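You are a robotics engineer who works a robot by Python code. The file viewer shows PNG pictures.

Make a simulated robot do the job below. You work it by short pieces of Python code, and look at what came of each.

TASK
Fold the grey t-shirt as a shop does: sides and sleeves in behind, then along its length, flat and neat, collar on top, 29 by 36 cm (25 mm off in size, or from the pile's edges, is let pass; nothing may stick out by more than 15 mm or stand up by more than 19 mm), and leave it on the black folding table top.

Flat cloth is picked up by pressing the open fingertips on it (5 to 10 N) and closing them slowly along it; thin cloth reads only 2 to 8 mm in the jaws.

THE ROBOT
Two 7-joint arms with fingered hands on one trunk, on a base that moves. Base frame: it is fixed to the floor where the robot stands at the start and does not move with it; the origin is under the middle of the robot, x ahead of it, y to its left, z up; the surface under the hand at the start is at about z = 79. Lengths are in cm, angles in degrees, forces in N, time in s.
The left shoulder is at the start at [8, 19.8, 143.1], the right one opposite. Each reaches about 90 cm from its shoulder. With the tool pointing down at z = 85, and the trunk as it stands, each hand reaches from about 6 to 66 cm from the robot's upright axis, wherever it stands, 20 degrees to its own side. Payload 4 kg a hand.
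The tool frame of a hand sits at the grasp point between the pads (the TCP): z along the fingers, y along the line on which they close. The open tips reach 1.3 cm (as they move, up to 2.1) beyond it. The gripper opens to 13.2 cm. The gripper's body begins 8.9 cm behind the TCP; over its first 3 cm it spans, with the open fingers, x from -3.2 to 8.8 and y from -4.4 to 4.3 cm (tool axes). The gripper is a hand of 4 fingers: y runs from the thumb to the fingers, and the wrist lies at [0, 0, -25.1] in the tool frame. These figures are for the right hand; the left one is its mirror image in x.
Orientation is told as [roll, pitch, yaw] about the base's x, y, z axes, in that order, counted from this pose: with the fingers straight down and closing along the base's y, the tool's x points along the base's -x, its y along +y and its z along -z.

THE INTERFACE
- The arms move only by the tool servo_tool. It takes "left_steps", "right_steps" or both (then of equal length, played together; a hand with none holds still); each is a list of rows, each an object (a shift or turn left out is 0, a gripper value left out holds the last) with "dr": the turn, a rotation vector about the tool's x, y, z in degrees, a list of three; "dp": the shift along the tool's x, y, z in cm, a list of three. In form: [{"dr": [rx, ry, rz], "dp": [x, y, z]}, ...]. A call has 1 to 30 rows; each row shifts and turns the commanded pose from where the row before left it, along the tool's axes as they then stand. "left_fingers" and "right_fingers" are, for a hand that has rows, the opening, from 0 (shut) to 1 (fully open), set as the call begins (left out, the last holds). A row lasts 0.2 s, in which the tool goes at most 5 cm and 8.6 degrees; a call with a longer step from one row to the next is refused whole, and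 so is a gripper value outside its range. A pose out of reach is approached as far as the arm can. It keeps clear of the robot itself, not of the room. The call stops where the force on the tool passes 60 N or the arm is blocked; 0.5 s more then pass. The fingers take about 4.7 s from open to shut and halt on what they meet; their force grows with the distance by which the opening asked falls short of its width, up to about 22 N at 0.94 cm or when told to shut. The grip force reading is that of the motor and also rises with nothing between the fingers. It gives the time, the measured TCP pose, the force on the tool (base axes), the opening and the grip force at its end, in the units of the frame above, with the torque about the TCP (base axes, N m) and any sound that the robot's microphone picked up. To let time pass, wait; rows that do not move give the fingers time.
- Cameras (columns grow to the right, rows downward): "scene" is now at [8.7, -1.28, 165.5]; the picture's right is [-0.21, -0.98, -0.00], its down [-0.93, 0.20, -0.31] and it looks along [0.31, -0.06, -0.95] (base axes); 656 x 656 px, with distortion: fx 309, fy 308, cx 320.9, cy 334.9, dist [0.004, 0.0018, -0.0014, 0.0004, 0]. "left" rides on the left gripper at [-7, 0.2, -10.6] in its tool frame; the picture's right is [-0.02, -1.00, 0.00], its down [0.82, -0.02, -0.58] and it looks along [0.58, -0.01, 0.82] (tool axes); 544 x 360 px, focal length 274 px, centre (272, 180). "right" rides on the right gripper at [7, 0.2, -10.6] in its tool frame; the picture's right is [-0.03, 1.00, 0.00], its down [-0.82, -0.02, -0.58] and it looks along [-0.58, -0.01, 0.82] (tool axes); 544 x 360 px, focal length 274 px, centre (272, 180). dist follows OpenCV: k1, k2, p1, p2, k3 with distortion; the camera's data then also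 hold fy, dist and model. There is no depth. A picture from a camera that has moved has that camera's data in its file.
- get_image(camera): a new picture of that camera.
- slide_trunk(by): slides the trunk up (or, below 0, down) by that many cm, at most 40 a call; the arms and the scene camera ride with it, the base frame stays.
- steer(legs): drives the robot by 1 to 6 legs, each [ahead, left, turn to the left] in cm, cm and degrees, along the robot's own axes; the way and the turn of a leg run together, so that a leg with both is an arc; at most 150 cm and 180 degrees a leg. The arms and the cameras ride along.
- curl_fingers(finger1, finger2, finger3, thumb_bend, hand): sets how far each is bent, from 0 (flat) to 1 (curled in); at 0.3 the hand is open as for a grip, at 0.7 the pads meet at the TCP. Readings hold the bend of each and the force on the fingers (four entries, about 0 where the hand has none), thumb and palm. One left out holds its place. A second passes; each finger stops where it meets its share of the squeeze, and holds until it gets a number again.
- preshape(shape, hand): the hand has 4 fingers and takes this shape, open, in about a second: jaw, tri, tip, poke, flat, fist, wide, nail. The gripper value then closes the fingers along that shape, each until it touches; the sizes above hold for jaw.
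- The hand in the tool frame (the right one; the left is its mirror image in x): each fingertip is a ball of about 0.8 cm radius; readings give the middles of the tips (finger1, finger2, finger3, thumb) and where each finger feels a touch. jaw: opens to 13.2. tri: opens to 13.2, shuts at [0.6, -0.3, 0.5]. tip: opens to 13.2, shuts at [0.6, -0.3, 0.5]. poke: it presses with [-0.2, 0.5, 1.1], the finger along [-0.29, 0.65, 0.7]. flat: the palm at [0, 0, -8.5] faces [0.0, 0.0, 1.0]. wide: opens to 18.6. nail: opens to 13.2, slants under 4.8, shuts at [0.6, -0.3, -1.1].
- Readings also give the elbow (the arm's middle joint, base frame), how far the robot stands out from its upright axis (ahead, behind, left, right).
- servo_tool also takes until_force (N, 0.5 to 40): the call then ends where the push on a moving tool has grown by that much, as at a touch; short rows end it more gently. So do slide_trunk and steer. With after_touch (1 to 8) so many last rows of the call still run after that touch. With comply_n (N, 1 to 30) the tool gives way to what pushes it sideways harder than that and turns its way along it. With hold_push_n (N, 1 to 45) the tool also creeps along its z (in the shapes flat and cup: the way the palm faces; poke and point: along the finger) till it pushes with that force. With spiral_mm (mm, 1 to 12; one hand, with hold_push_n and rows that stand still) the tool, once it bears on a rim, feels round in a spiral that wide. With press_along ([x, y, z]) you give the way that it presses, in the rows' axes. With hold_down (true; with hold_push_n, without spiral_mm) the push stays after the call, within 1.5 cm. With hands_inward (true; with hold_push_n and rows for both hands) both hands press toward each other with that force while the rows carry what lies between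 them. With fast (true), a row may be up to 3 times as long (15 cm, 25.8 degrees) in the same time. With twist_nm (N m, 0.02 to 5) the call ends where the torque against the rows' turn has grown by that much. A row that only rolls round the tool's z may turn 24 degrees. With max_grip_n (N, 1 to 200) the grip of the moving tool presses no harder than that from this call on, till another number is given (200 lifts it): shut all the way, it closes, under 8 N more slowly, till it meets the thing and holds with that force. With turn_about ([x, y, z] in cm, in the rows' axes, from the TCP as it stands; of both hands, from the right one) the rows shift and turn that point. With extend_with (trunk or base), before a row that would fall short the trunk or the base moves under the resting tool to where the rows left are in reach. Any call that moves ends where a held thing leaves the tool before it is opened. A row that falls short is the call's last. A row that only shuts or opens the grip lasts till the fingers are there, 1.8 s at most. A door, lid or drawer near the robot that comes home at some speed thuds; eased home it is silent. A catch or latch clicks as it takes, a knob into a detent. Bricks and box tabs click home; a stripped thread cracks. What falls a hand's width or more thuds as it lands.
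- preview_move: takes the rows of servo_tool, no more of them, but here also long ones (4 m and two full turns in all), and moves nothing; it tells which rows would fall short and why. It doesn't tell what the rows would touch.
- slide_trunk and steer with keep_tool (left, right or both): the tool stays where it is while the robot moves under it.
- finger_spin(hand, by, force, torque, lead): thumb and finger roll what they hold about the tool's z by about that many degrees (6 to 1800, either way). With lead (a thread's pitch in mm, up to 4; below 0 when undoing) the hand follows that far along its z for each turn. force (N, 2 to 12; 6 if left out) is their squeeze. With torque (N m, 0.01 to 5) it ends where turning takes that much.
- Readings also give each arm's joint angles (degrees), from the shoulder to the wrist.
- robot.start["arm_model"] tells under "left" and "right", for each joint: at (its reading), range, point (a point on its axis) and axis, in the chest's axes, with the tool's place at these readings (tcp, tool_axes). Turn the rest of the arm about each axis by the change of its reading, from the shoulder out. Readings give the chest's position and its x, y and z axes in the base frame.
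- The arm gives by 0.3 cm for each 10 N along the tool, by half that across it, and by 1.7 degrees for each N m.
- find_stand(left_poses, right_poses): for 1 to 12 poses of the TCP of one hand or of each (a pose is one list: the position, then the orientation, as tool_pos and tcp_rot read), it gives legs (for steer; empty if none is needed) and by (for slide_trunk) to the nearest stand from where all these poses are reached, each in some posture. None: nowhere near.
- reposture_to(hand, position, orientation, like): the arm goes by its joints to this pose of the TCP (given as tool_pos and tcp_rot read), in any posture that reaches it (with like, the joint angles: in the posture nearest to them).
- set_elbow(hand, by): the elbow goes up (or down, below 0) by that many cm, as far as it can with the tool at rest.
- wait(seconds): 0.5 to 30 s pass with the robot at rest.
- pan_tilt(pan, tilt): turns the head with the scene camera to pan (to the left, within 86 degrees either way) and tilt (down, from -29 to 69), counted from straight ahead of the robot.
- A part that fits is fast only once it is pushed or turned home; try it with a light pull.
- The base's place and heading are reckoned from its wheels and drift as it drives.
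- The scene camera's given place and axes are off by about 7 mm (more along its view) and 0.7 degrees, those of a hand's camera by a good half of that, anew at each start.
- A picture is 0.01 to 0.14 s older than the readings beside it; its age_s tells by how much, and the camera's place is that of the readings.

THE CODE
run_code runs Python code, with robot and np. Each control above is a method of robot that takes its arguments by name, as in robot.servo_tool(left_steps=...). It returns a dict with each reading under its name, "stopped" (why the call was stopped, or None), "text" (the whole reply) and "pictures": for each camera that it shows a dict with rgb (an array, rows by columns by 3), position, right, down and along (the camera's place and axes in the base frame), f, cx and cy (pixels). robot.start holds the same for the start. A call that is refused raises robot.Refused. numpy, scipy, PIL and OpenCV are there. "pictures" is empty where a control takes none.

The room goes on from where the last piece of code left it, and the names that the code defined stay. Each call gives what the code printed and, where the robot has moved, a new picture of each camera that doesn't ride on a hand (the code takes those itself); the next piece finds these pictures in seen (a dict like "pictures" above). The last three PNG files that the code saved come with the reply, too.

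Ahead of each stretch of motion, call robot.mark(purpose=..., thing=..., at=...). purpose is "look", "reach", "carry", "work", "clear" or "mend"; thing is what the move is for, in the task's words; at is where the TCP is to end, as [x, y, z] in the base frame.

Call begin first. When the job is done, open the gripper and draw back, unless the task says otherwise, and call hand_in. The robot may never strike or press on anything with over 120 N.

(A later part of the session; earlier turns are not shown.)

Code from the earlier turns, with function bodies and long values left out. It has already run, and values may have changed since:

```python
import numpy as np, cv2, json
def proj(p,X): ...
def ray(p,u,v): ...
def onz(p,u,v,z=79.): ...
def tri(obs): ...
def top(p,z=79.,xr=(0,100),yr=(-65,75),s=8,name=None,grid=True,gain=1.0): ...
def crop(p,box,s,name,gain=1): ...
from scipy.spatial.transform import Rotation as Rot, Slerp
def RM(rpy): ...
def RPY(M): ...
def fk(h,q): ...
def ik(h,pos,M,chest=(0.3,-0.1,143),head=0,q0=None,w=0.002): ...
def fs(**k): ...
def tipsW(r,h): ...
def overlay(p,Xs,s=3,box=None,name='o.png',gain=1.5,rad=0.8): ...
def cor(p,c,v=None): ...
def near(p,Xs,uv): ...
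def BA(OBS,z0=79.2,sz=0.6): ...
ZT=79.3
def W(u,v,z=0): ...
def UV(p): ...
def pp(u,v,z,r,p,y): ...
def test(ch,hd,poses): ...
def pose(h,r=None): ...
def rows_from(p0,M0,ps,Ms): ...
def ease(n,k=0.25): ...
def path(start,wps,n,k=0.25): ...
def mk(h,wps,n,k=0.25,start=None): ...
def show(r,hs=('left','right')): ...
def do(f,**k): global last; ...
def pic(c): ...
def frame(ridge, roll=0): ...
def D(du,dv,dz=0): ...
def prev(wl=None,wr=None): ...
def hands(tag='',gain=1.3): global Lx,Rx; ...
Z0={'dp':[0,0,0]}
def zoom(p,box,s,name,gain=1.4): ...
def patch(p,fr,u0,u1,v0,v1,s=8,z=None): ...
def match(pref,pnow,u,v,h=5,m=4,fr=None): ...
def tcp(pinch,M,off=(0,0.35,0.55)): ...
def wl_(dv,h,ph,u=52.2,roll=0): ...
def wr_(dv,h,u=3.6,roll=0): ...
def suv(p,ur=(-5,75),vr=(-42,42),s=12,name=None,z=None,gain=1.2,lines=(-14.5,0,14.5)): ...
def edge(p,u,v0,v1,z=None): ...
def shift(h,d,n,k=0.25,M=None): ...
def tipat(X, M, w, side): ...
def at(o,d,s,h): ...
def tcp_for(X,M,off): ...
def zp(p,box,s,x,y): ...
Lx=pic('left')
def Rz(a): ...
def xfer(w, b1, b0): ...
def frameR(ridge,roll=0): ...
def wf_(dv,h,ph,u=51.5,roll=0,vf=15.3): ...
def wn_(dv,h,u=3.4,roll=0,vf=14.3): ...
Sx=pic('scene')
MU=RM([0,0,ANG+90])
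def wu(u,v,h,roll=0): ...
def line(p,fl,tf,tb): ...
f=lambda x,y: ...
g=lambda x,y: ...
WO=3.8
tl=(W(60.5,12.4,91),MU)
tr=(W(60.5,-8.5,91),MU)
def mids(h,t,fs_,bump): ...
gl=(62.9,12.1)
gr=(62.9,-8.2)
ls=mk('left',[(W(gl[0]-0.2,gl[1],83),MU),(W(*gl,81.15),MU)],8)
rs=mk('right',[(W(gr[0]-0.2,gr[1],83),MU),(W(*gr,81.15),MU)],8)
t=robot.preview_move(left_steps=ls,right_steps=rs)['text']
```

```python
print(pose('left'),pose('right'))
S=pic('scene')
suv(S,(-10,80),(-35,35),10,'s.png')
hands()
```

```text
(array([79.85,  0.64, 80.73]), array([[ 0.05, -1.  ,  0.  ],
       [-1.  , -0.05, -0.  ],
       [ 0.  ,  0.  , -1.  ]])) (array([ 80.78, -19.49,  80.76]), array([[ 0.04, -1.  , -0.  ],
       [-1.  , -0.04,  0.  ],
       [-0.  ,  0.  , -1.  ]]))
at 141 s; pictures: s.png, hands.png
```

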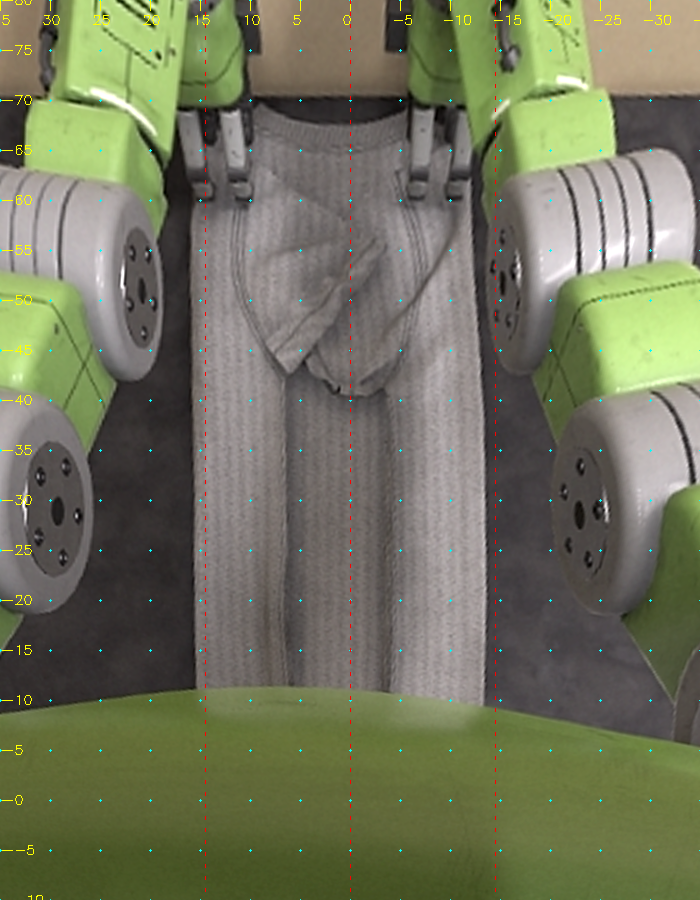

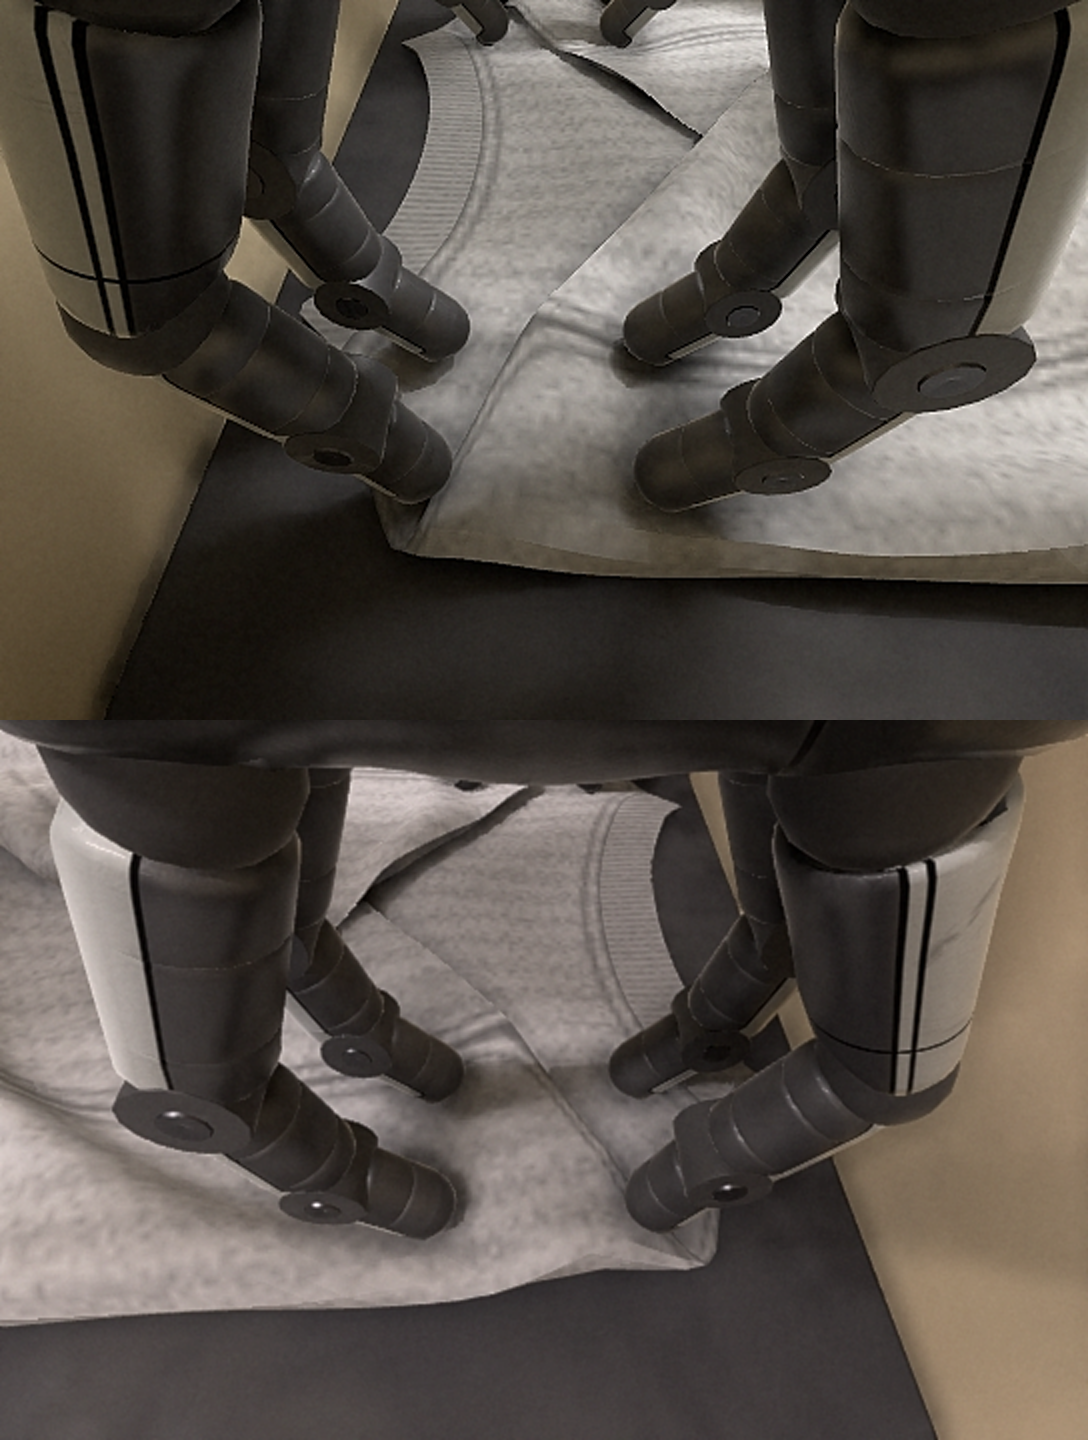

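```python
robot.mark(purpose='work',thing='grey t-shirt: pinch both shoulders for the lengthwise fold',at=[float(x) for x in np.round(W(61,2,80.8),1)])
st_=[{'dp':[0,0.26,0]}]*7+[Z0]
r=do('servo_tool',left_steps=st_,right_steps=st_,hold_push_n=8,left_fingers=0,right_fingers=0)
print(r['text'])
hands()
S=pic('scene'); suv(S,(20,80),(-30,30),14,'s.png')
```

```text
time: 143.3
left_tool_pos: [78.06, 0.51, 80.88]
left_tcp_rot: [-0.4, 0.2, 92.6]
left_force: [0.4, 1.6, 10.6]
left_torque: [-0.37, 0.16, -0.07]
left_gripper_width: 0.0
left_grip_force: 19.4
left_shape: jaw
left_bend: [0.69, 0.69, 0.68, 0.7]
left_finger forces: [0.0, 0.0, 0.0, 0.1, 0.0, 0.1]
left_fingertips: [[-1.8, 0.92, 0.52], [1.7, 0.78, 0.74], [1.79, -0.9, 0.69], [-1.8, -0.95, 0.66]]
left_joint angles: [-9.4, 43.7, 7.3, 48.6, 137.5, 123.0, -33.8]
left_elbow: [47.3, 3.9, 104.6]
right_tool_pos: [78.92, -19.51, 80.87]
right_tcp_rot: [-0.1, -0.2, 92.5]
right_force: [0.8, 0.1, 10.2]
right_torque: [0.09, 0.14, -0.02]
right_gripper_width: 0.0
right_grip_force: 21.4
right_shape: jaw
right_bend: [0.69, 0.7, 0.69, 0.7]
right_finger forces: [0.0, 0.1, 0.0, 0.1, 0.0, 0.1]
right_fingertips: [[1.81, 1.02, 0.48], [-1.77, 0.83, 0.61], [-1.81, -0.94, 0.73], [1.8, -0.82, 0.5]]
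right_joint angles: [-9.9, 41.7, 12.2, 44.8, 42.3, -122.1, -127.3]
right_elbow: [48.8, -26.5, 105.0]
left joints allow a turn about the tool's z of: [140.0, -200.0]
right joints allow a turn about the tool's z of: [310.0, -40.0]
trunk travel left (down, up): [-65.4, 18.6]
robot x, y, heading: [13.36, -13.42, 2.8]
stands out: [71.0, 28.0, 28.0, 28.0]
chest position: [13.74, -13.32, 124.49]
chest axes: [[0.9985, 0.0546, -0.001], [-0.0546, 0.9985, 0.0], [0.001, 0.0001, 1.0]]
head pan, tilt: [-12.0, 71.7]
at 144 s; pictures: scene, hands.png, s.png
```

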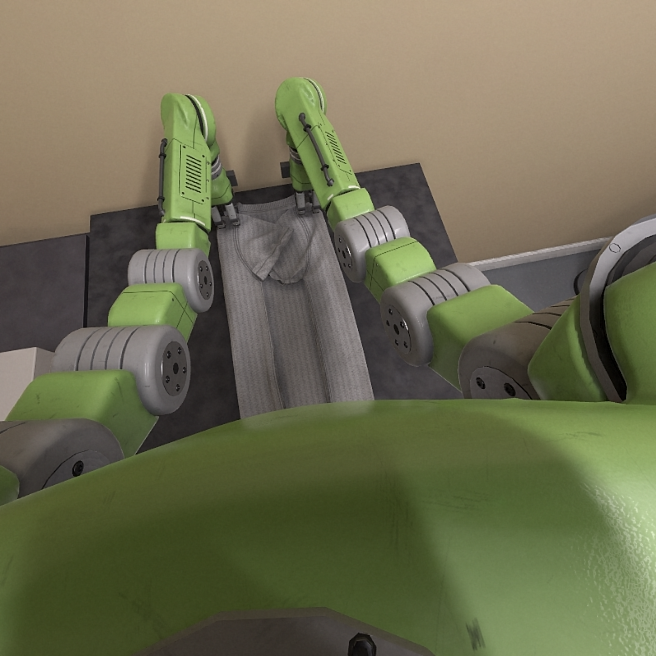

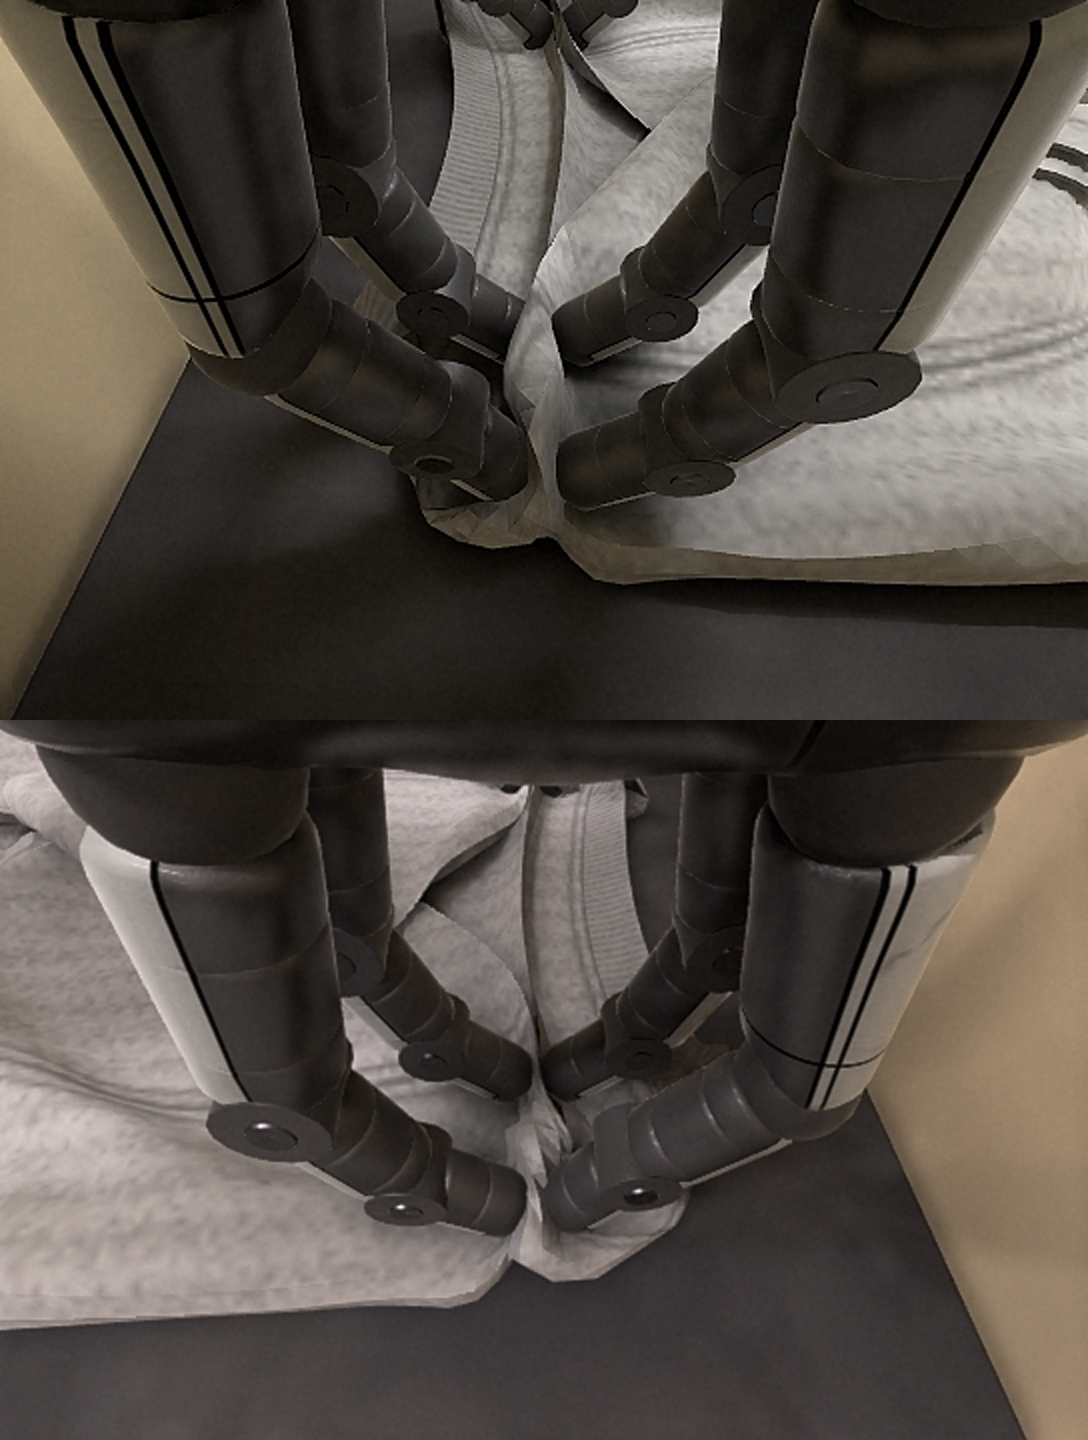

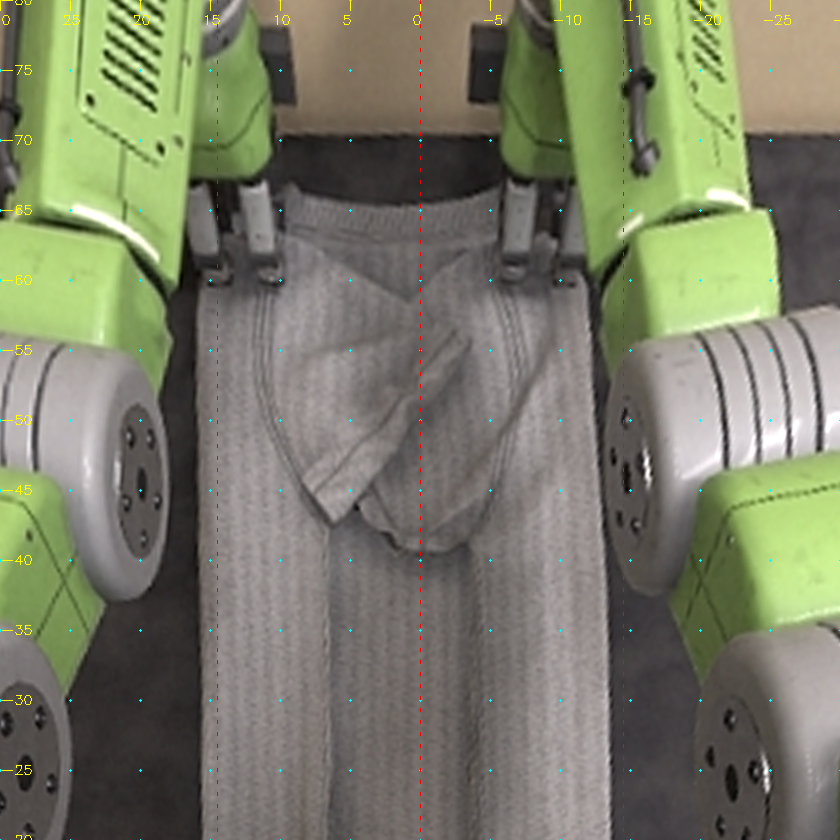

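```python
for h in ('left','right'):
    p,M=pose(h); print(h,UV(p+M@np.array([0,0.2,0.55])))
vL,vR=11.95,-8.1
WL=[wu(59.0,vL,2.6,3),wu(55.0,vL,6.6,10),wu(50,vL,10.5,20)]
WR=[wu(59.0,vR,2.6,3),wu(55.0,vR,6.6,10),wu(50,vR,10.5,20)]
prev(WL,WR)
```

```text
left [60.81 11.93]
right [60.8 -8.1]
every row is in reach
left fingertips at the last pose, as now bent (base frame): [[66.4, 1.8, 89.1], [66.6, -1.7, 89.1], [68.2, -1.7, 89.6], [67.9, 1.9, 89.6]]
right fingertips at the last pose, as now bent (base frame): [[67.4, -21.9, 89.2], [67.4, -18.3, 89.1], [68.9, -18.2, 89.6], [69.0, -21.8, 89.7]]
at 144 s; pictures: scene
```

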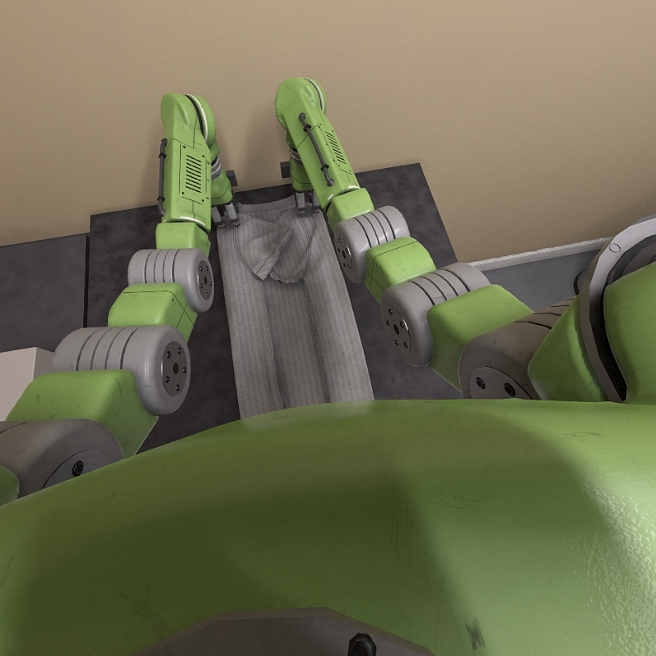

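```python
robot.mark(purpose='work',thing='grey t-shirt: fold the top half over toward the hem',at=[float(x) for x in np.round(W(50,2,ZT+11),1)])
r=do('servo_tool',left_steps=mk('left',WL,10),right_steps=mk('right',WR,10))
show(r,('left','right'))
hands()
S=pic('scene'); suv(S,(10,80),(-30,30),14,'s.png')
```

```text
t 146.8 stopped None base [13.36, -13.42, 2.8] chest [13.86, -13.32, 124.48]
  left [67.16, 0.11, 89.86] [-19.6, -0.2, 92.4] F [0.7, -0.2, 0.7] w 0.0 g 21.9 ff [0.1, 0.0, 0.0, 0.0, 0.1, 0.0] q [-13.8, 0.8, 36.2, 93.8, 117.0, 145.3, -47.6]
  right [67.92, -20.05, 89.99] [-19.5, 0.4, 92.5] F [0.9, 0.2, -0.1] w 0.0 g 22.3 ff [0.1, 0.1, 0.1, 0.0, 0.0, 0.0] q [-15.5, -2.8, 43.1, 89.1, 50.2, -143.0, -110.8]
at 147 s; pictures: scene, hands.png, s.png
```

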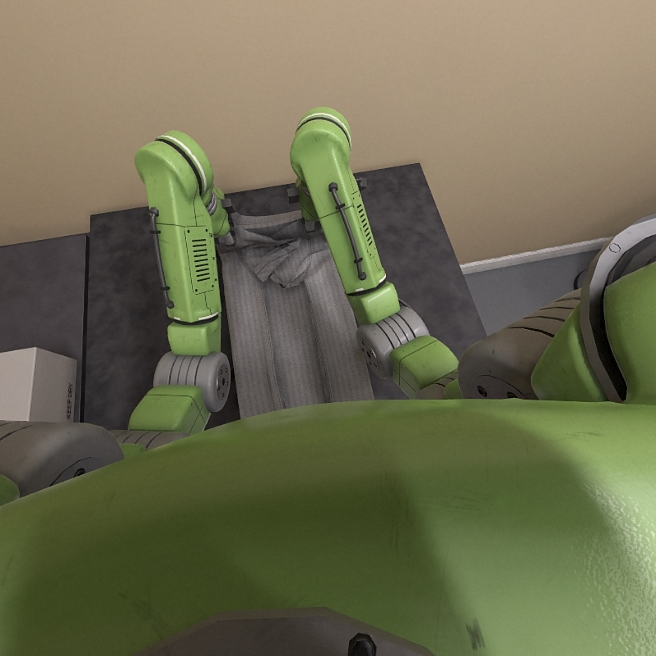

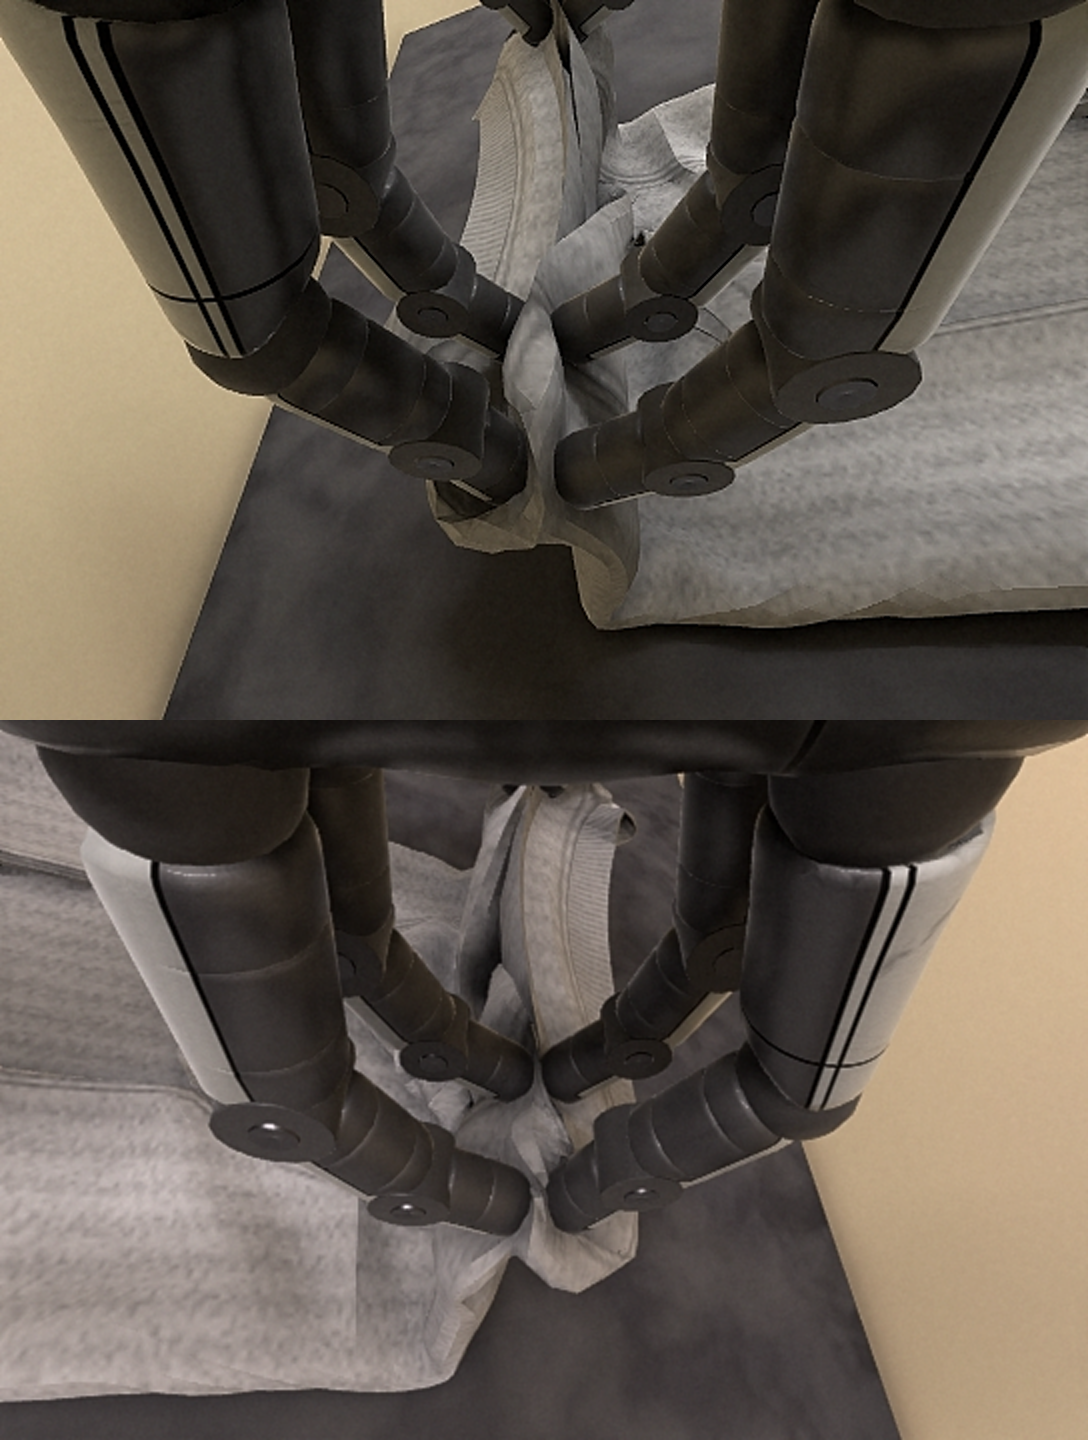

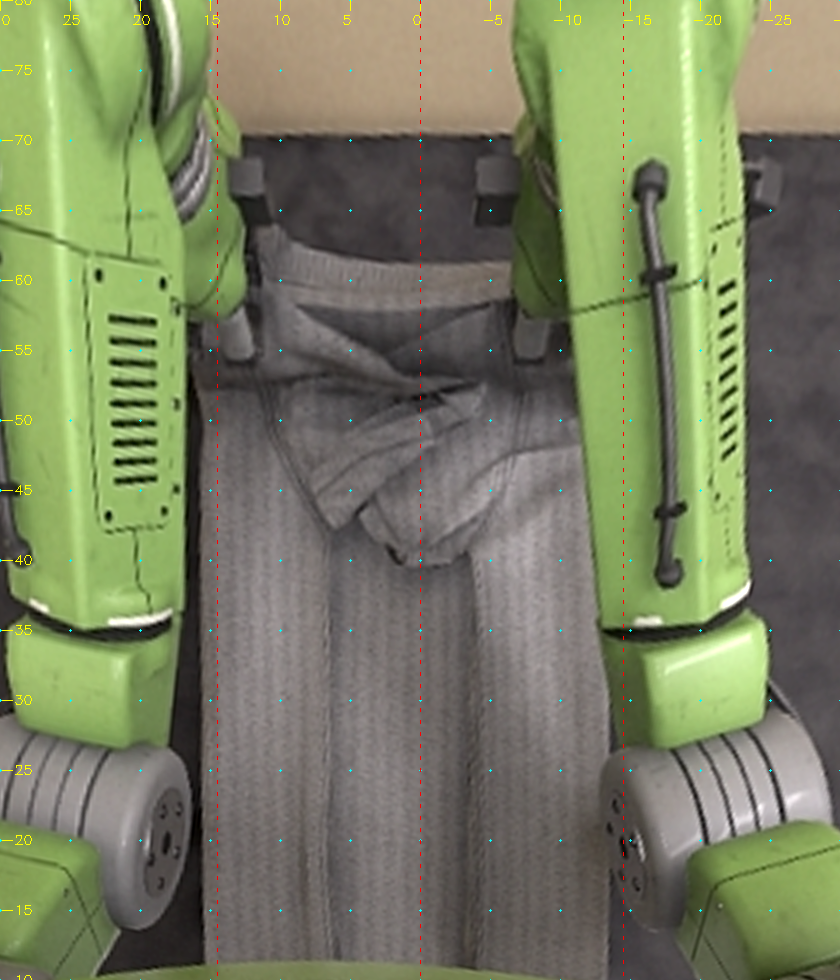

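```python
robot.mark(purpose='work',thing='grey t-shirt: fold the top half over toward the hem',at=[float(x) for x in np.round(W(35,1.7,ZT+11),1)])
r=do('steer',legs=[[-15,-0.3,0]])
show(r,('left','right'))
for h in ('left','right'):
    p,M=pose(h); print(h,UV(p+M@np.array([0,0.2,0.55])))
hands()
S=pic('scene'); suv(S,(-10,75),(-30,30),12,'s.png')
```

```text
t 149.3 stopped None base [-1.42, -14.61, 3.0] chest [-1.3, -14.5, 124.49]
  left [51.98, -1.04, 89.89] [-19.6, -0.2, 92.5] F [3.6, -0.2, 2.1] w 0.0 g 21.7 ff [0.0, 0.1, 0.0, 0.1, 0.1, 0.1] q [-13.9, 0.8, 36.1, 93.8, 117.0, 145.3, -47.4]
  right [52.83, -21.11, 90.0] [-19.8, 0.3, 92.7] F [0.3, 1.2, -0.1] w 0.0 g 21.4 ff [0.0, 0.0, 0.0, 0.1, 0.1, 0.0] q [-15.5, -2.8, 42.7, 89.5, 49.8, -142.5, -111.2]
left [34.88 11.53]
right [34.86 -8.57]
at 150 s; pictures: scene, hands.png, s.png
```

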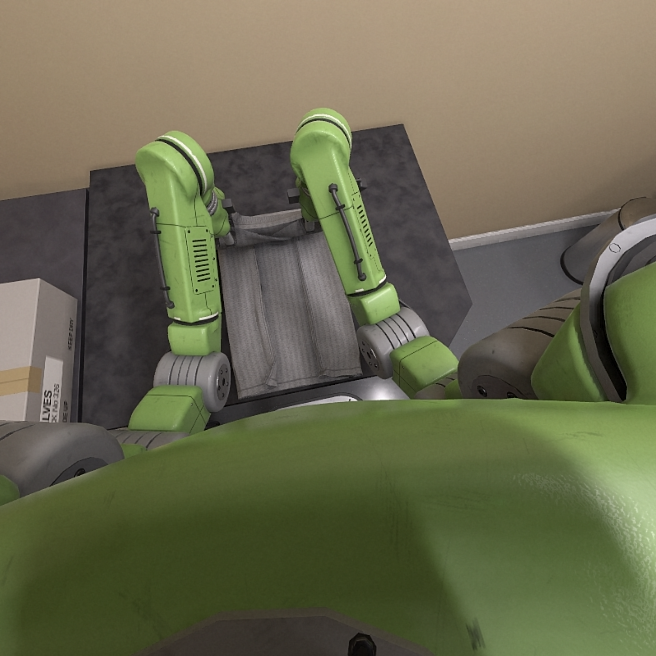

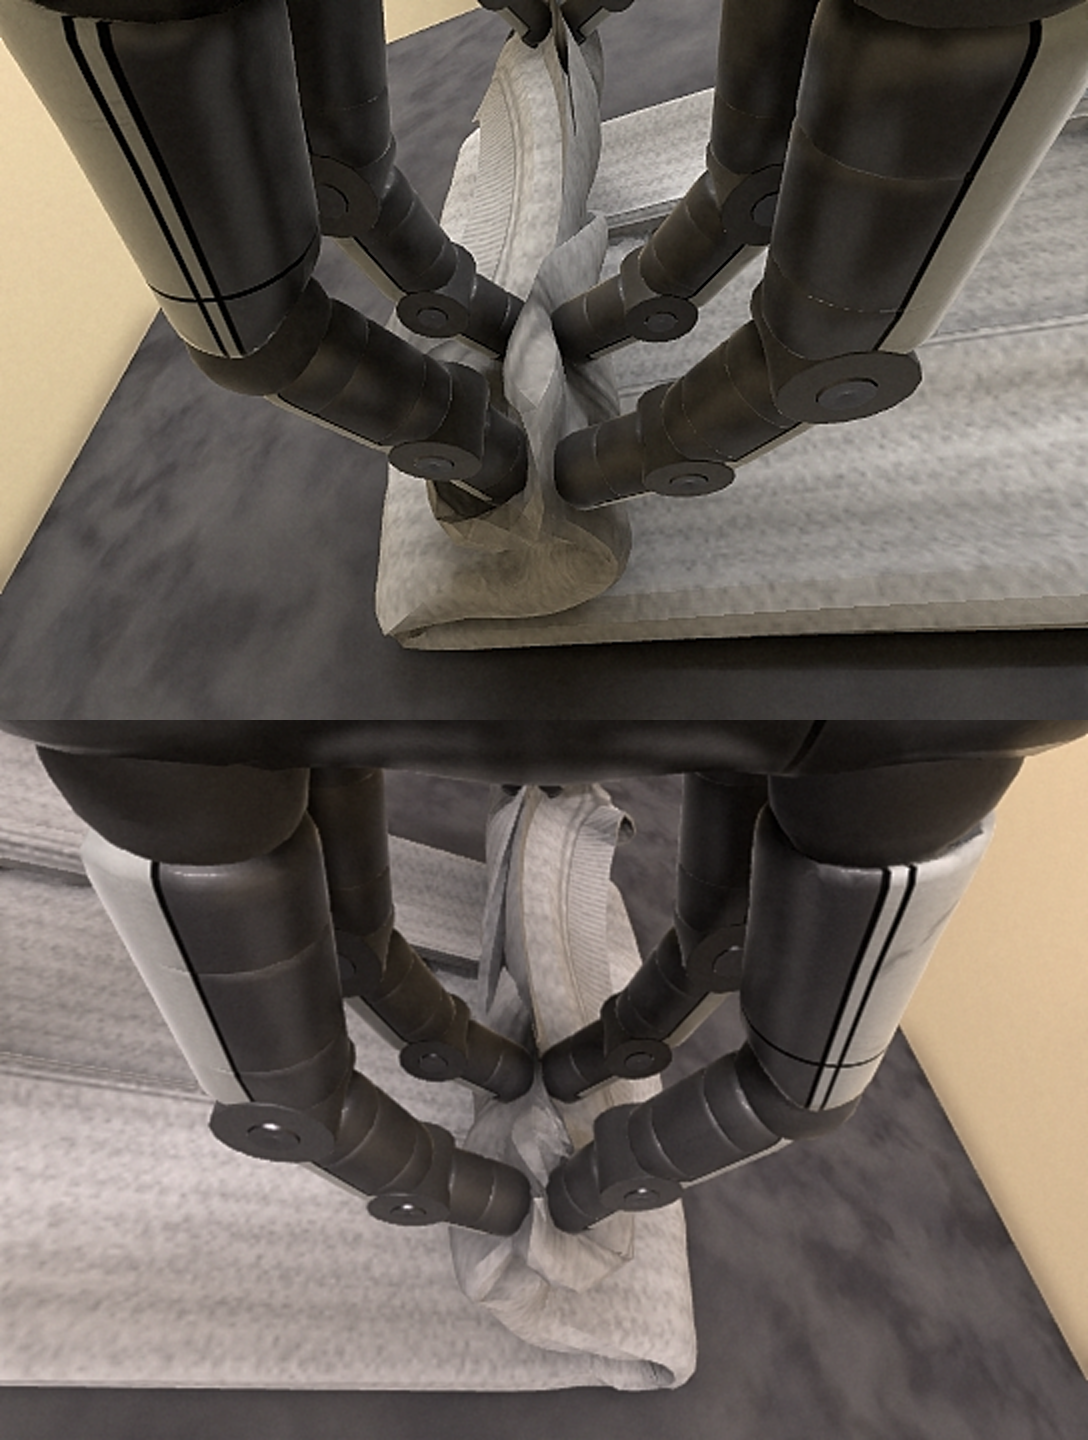

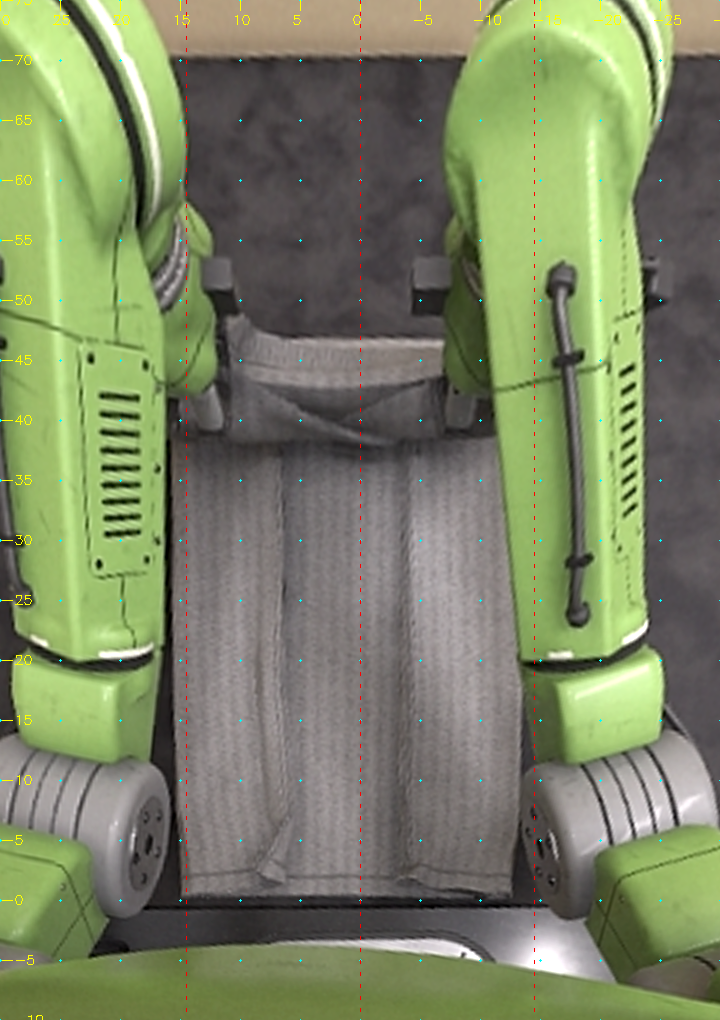

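```python
vL,vR=11.3,-8.8
for back in (15,20):
    for roll in (60,85):
        print('back',back,'roll',roll)
        wl=[wu(35-2,vL,10,35),wu(12+back,vL,7,min(roll,70)),wu(10+back,vL,5.5,roll)]
        wr=[wu(35-2,vR,10,35),wu(12+back,vR,7,min(roll,70)),wu(10+back,vR,5.5,roll)]
        prev(wl,wr)
zoom(Lx,(130,0,400,360),4,'zl.png'); zoom(Rx,(170,0,440,360),4,'zr.png')
```

```text
back 15 roll 60
every row is in reach
left fingertips at the last pose, as now bent (base frame): [[41.7, 0.1, 84.2], [41.9, -3.5, 84.3], [42.8, -3.5, 85.6], [42.5, 0.1, 85.6]]
right fingertips at the last pose, as now bent (base frame): [[42.9, -23.6, 84.2], [42.8, -20.0, 84.2], [43.6, -20.0, 85.6], [43.7, -23.6, 85.6]]
back 15 roll 85
every row is in reach
left fingertips at the last pose, as now bent (base frame): [[42.0, 0.1, 84.1], [42.2, -3.5, 84.2], [42.4, -3.5, 85.7], [42.1, 0.1, 85.7]]
right fingertips at the last pose, as now bent (base frame): [[43.1, -23.6, 84.1], [43.1, -20.0, 84.1], [43.2, -20.0, 85.7], [43.3, -23.6, 85.7]]
back 20 roll 60
every row is in reach
left fingertips at the last pose, as now bent (base frame): [[46.7, 0.3, 84.2], [46.9, -3.3, 84.3], [47.8, -3.3, 85.6], [47.5, 0.3, 85.6]]
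right fingertips at the last pose, as now bent (base frame): [[47.9, -23.4, 84.2], [47.8, -19.8, 84.2], [48.6, -19.7, 85.6], [48.7, -23.3, 85.6]]
back 20 roll 85
every row is in reach
left fingertips at the last pose, as now bent (base frame): [[47.0, 0.3, 84.1], [47.2, -3.3, 84.2], [47.4, -3.3, 85.7], [47.1, 0.3, 85.7]]
right fingertips at the last pose, as now bent (base frame): [[48.1, -23.4, 84.1], [48.1, -19.8, 84.1], [48.2, -19.8, 85.7], [48.3, -23.4, 85.7]]
at 150 s; pictures: scene, zl.png, zr.png
```

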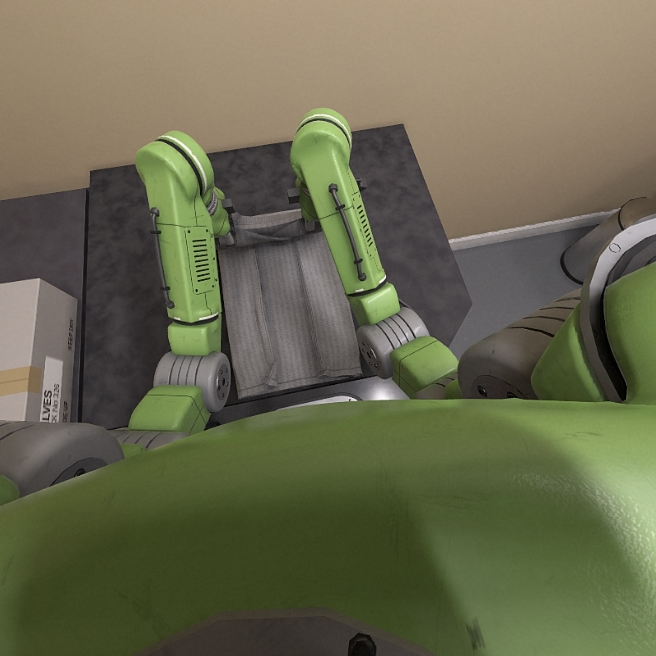

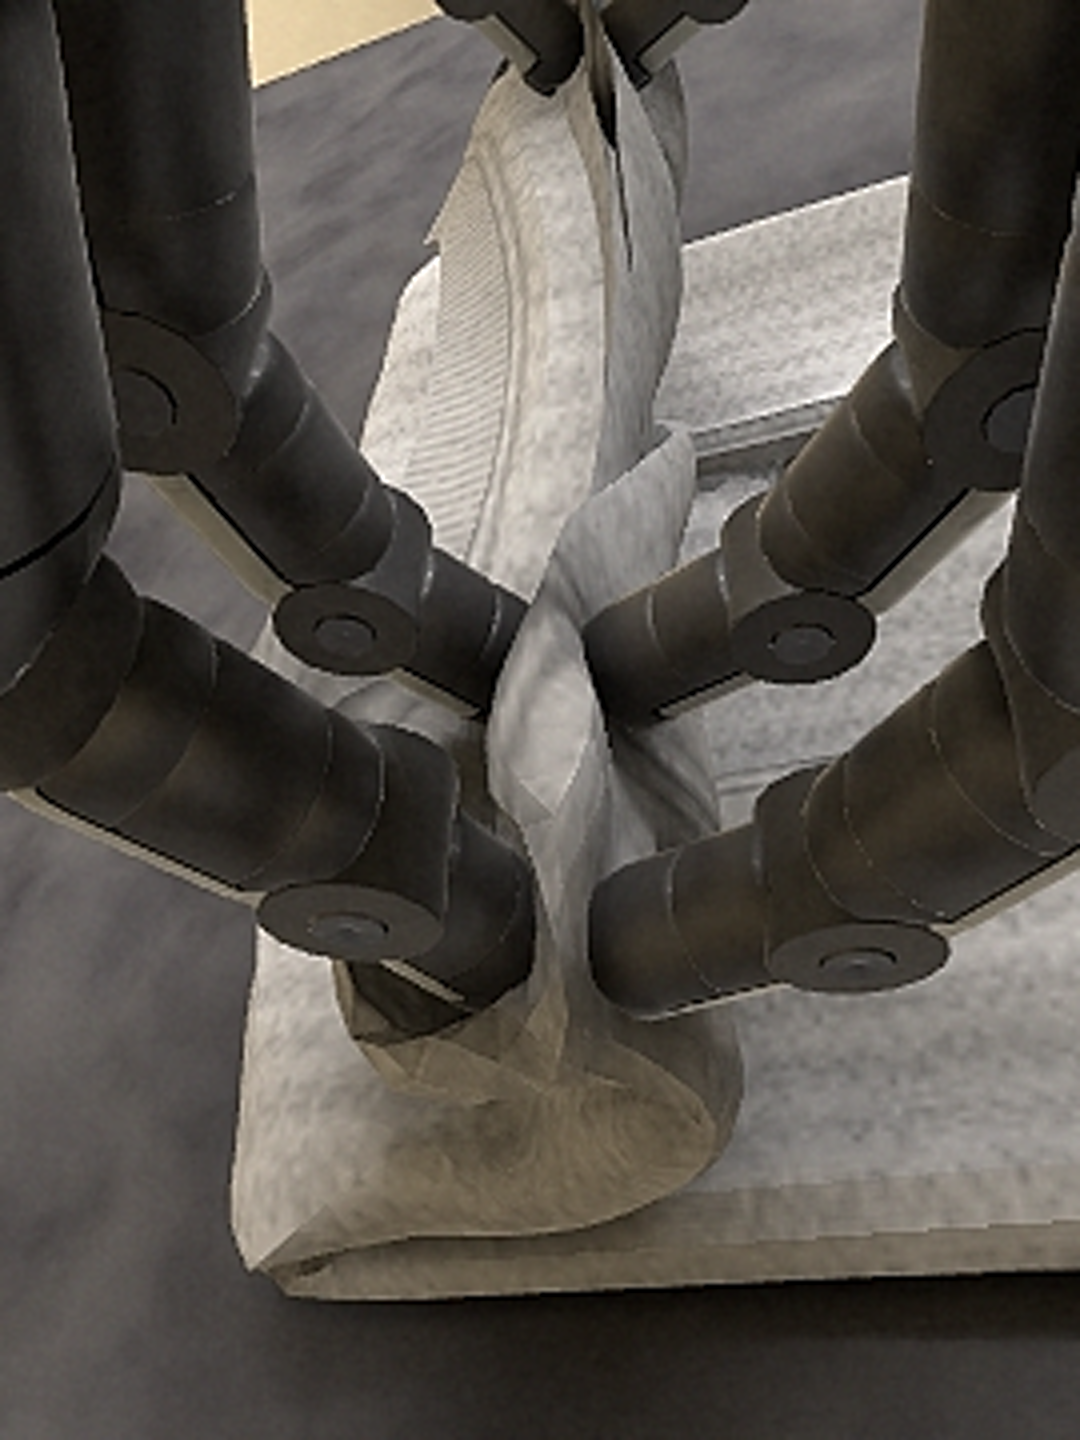

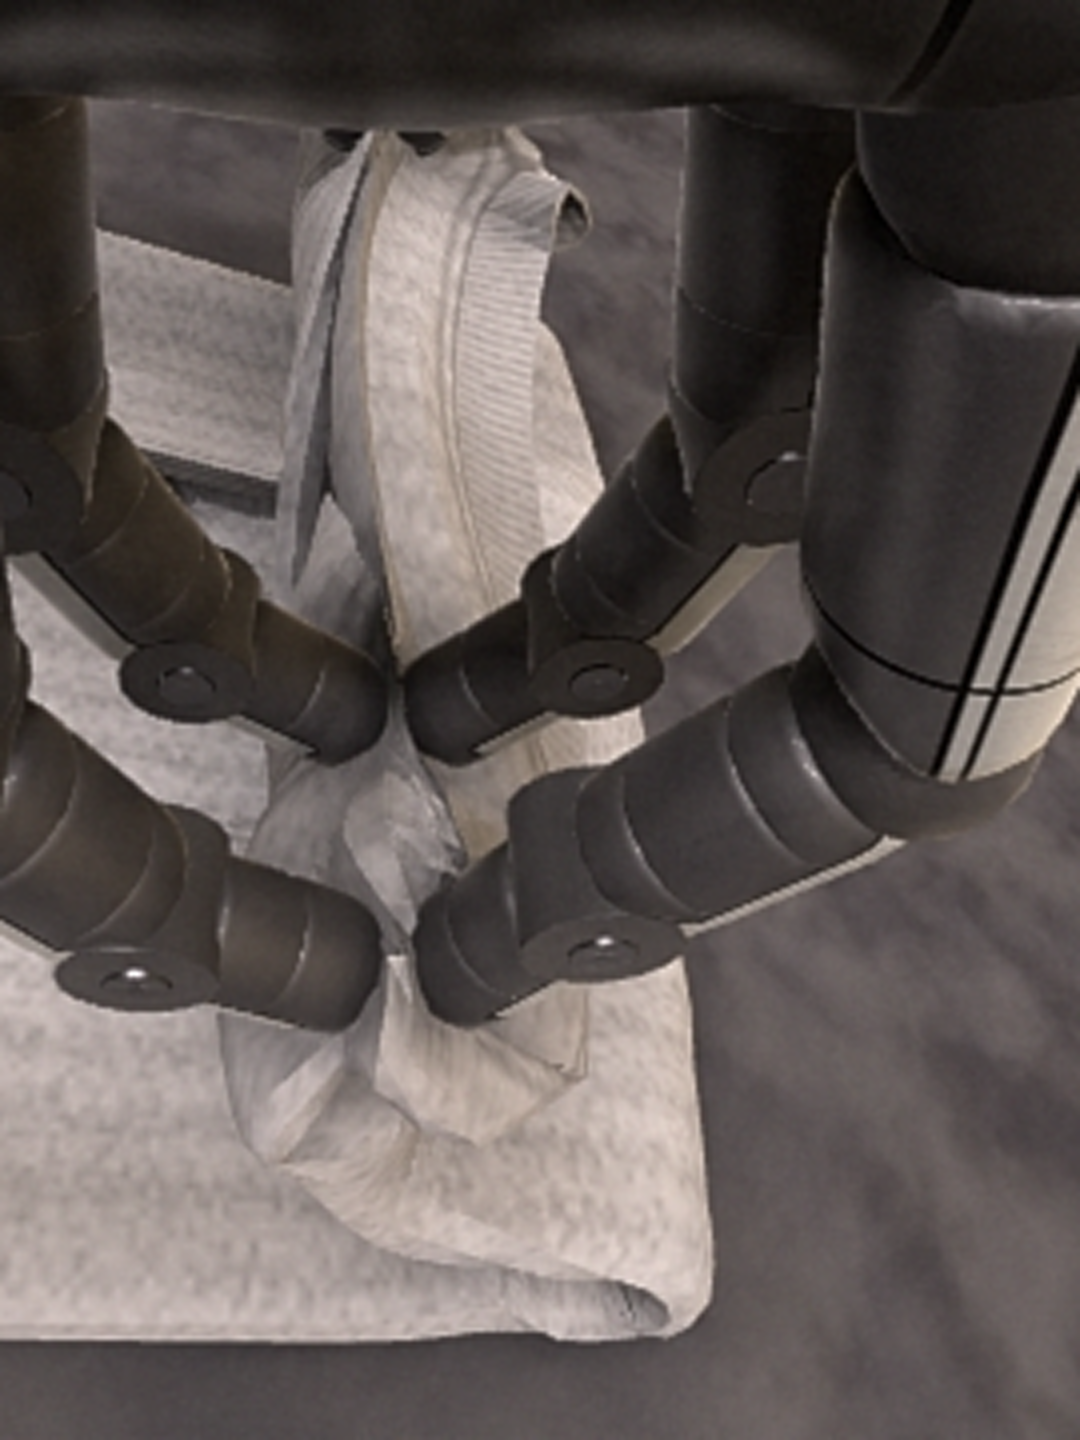

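```python
bl=(130,0,400,360); br=(170,0,440,360)
print('L fold',UV(onz(*zp(Lx,bl,4,238,1255),80.3)),UV(onz(*zp(Lx,bl,4,290,1295),79.3)), 'far end',UV(onz(*zp(Lx,bl,4,402,300),80.3)))
print('R fold',UV(onz(*zp(Rx,br,4,712,1290),80.0)),UV(onz(*zp(Rx,br,4,670,1335),79.3)), 'far end',UV(onz(*zp(Rx,br,4,565,360),80.3)))
print('L edge',UV(onz(*zp(Lx,bl,4,700,1287),79.3)),UV(onz(*zp(Lx,bl,4,1070,1272),79.3)))
print('R edge',UV(onz(*zp(Rx,br,4,400,1340),79.3)),UV(onz(*zp(Rx,br,4,10,1337),79.3)))
for u in (2,5,10,15,20,25,30): print(u,edge(S,u,13,16.2),edge(S,u,-13.6,-11.5))
```

```text
L fold [44.65 14.59] [44.04 15.14] far end [ 44.84 -15.04]
R fold [ 44.97 -12.16] [ 44.32 -12.85] far end [45.1  16.59]
L edge [36.16 15.18] [30.36 15.1 ]
R edge [ 38.77 -13.02] [ 32.13 -13.07]
2 14.9 -12.55
5 15.95 -13.0
10 15.25 -13.25
15 15.5 -13.35
20 15.55 -13.0
25 15.65 -12.6
30 15.65 -12.55
at 150 s; pictures: none, as the robot has not moved
```

```python
robot.mark(purpose='work',thing='grey t-shirt: fold the top half over toward the hem',at=[float(x) for x in np.round(W(14,1.3,ZT+7),1)])
r=do('steer',legs=[[-15,-0.1,0]])
for h in ('left','right'):
    p,M=pose(h); print(h,UV(p+M@np.array([0,0.2,0.55])))
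hands()
S=pic('scene'); suv(S,(-10,55),(-30,30),14,'s.png')
WL=[wu(17.5,vL,9.3,42),wu(14.5,vL,7.0,65)]
WR=[wu(17.5,vR,9.3,42),wu(14.5,vR,7.0,65)]
prev(WL,WR)
```

```text
left [19.92 11.44]
right [19.95 -8.66]
every row is in reach
left fingertips at the last pose, as now bent (base frame): [[31.3, -0.4, 85.6], [31.5, -4.0, 85.7], [32.2, -3.9, 87.1], [32.0, -0.3, 87.1]]
right fingertips at the last pose, as now bent (base frame): [[32.4, -24.0, 85.7], [32.4, -20.4, 85.7], [33.0, -20.4, 87.1], [33.1, -24.0, 87.2]]
at 152 s; pictures: scene, hands.png, s.png
```

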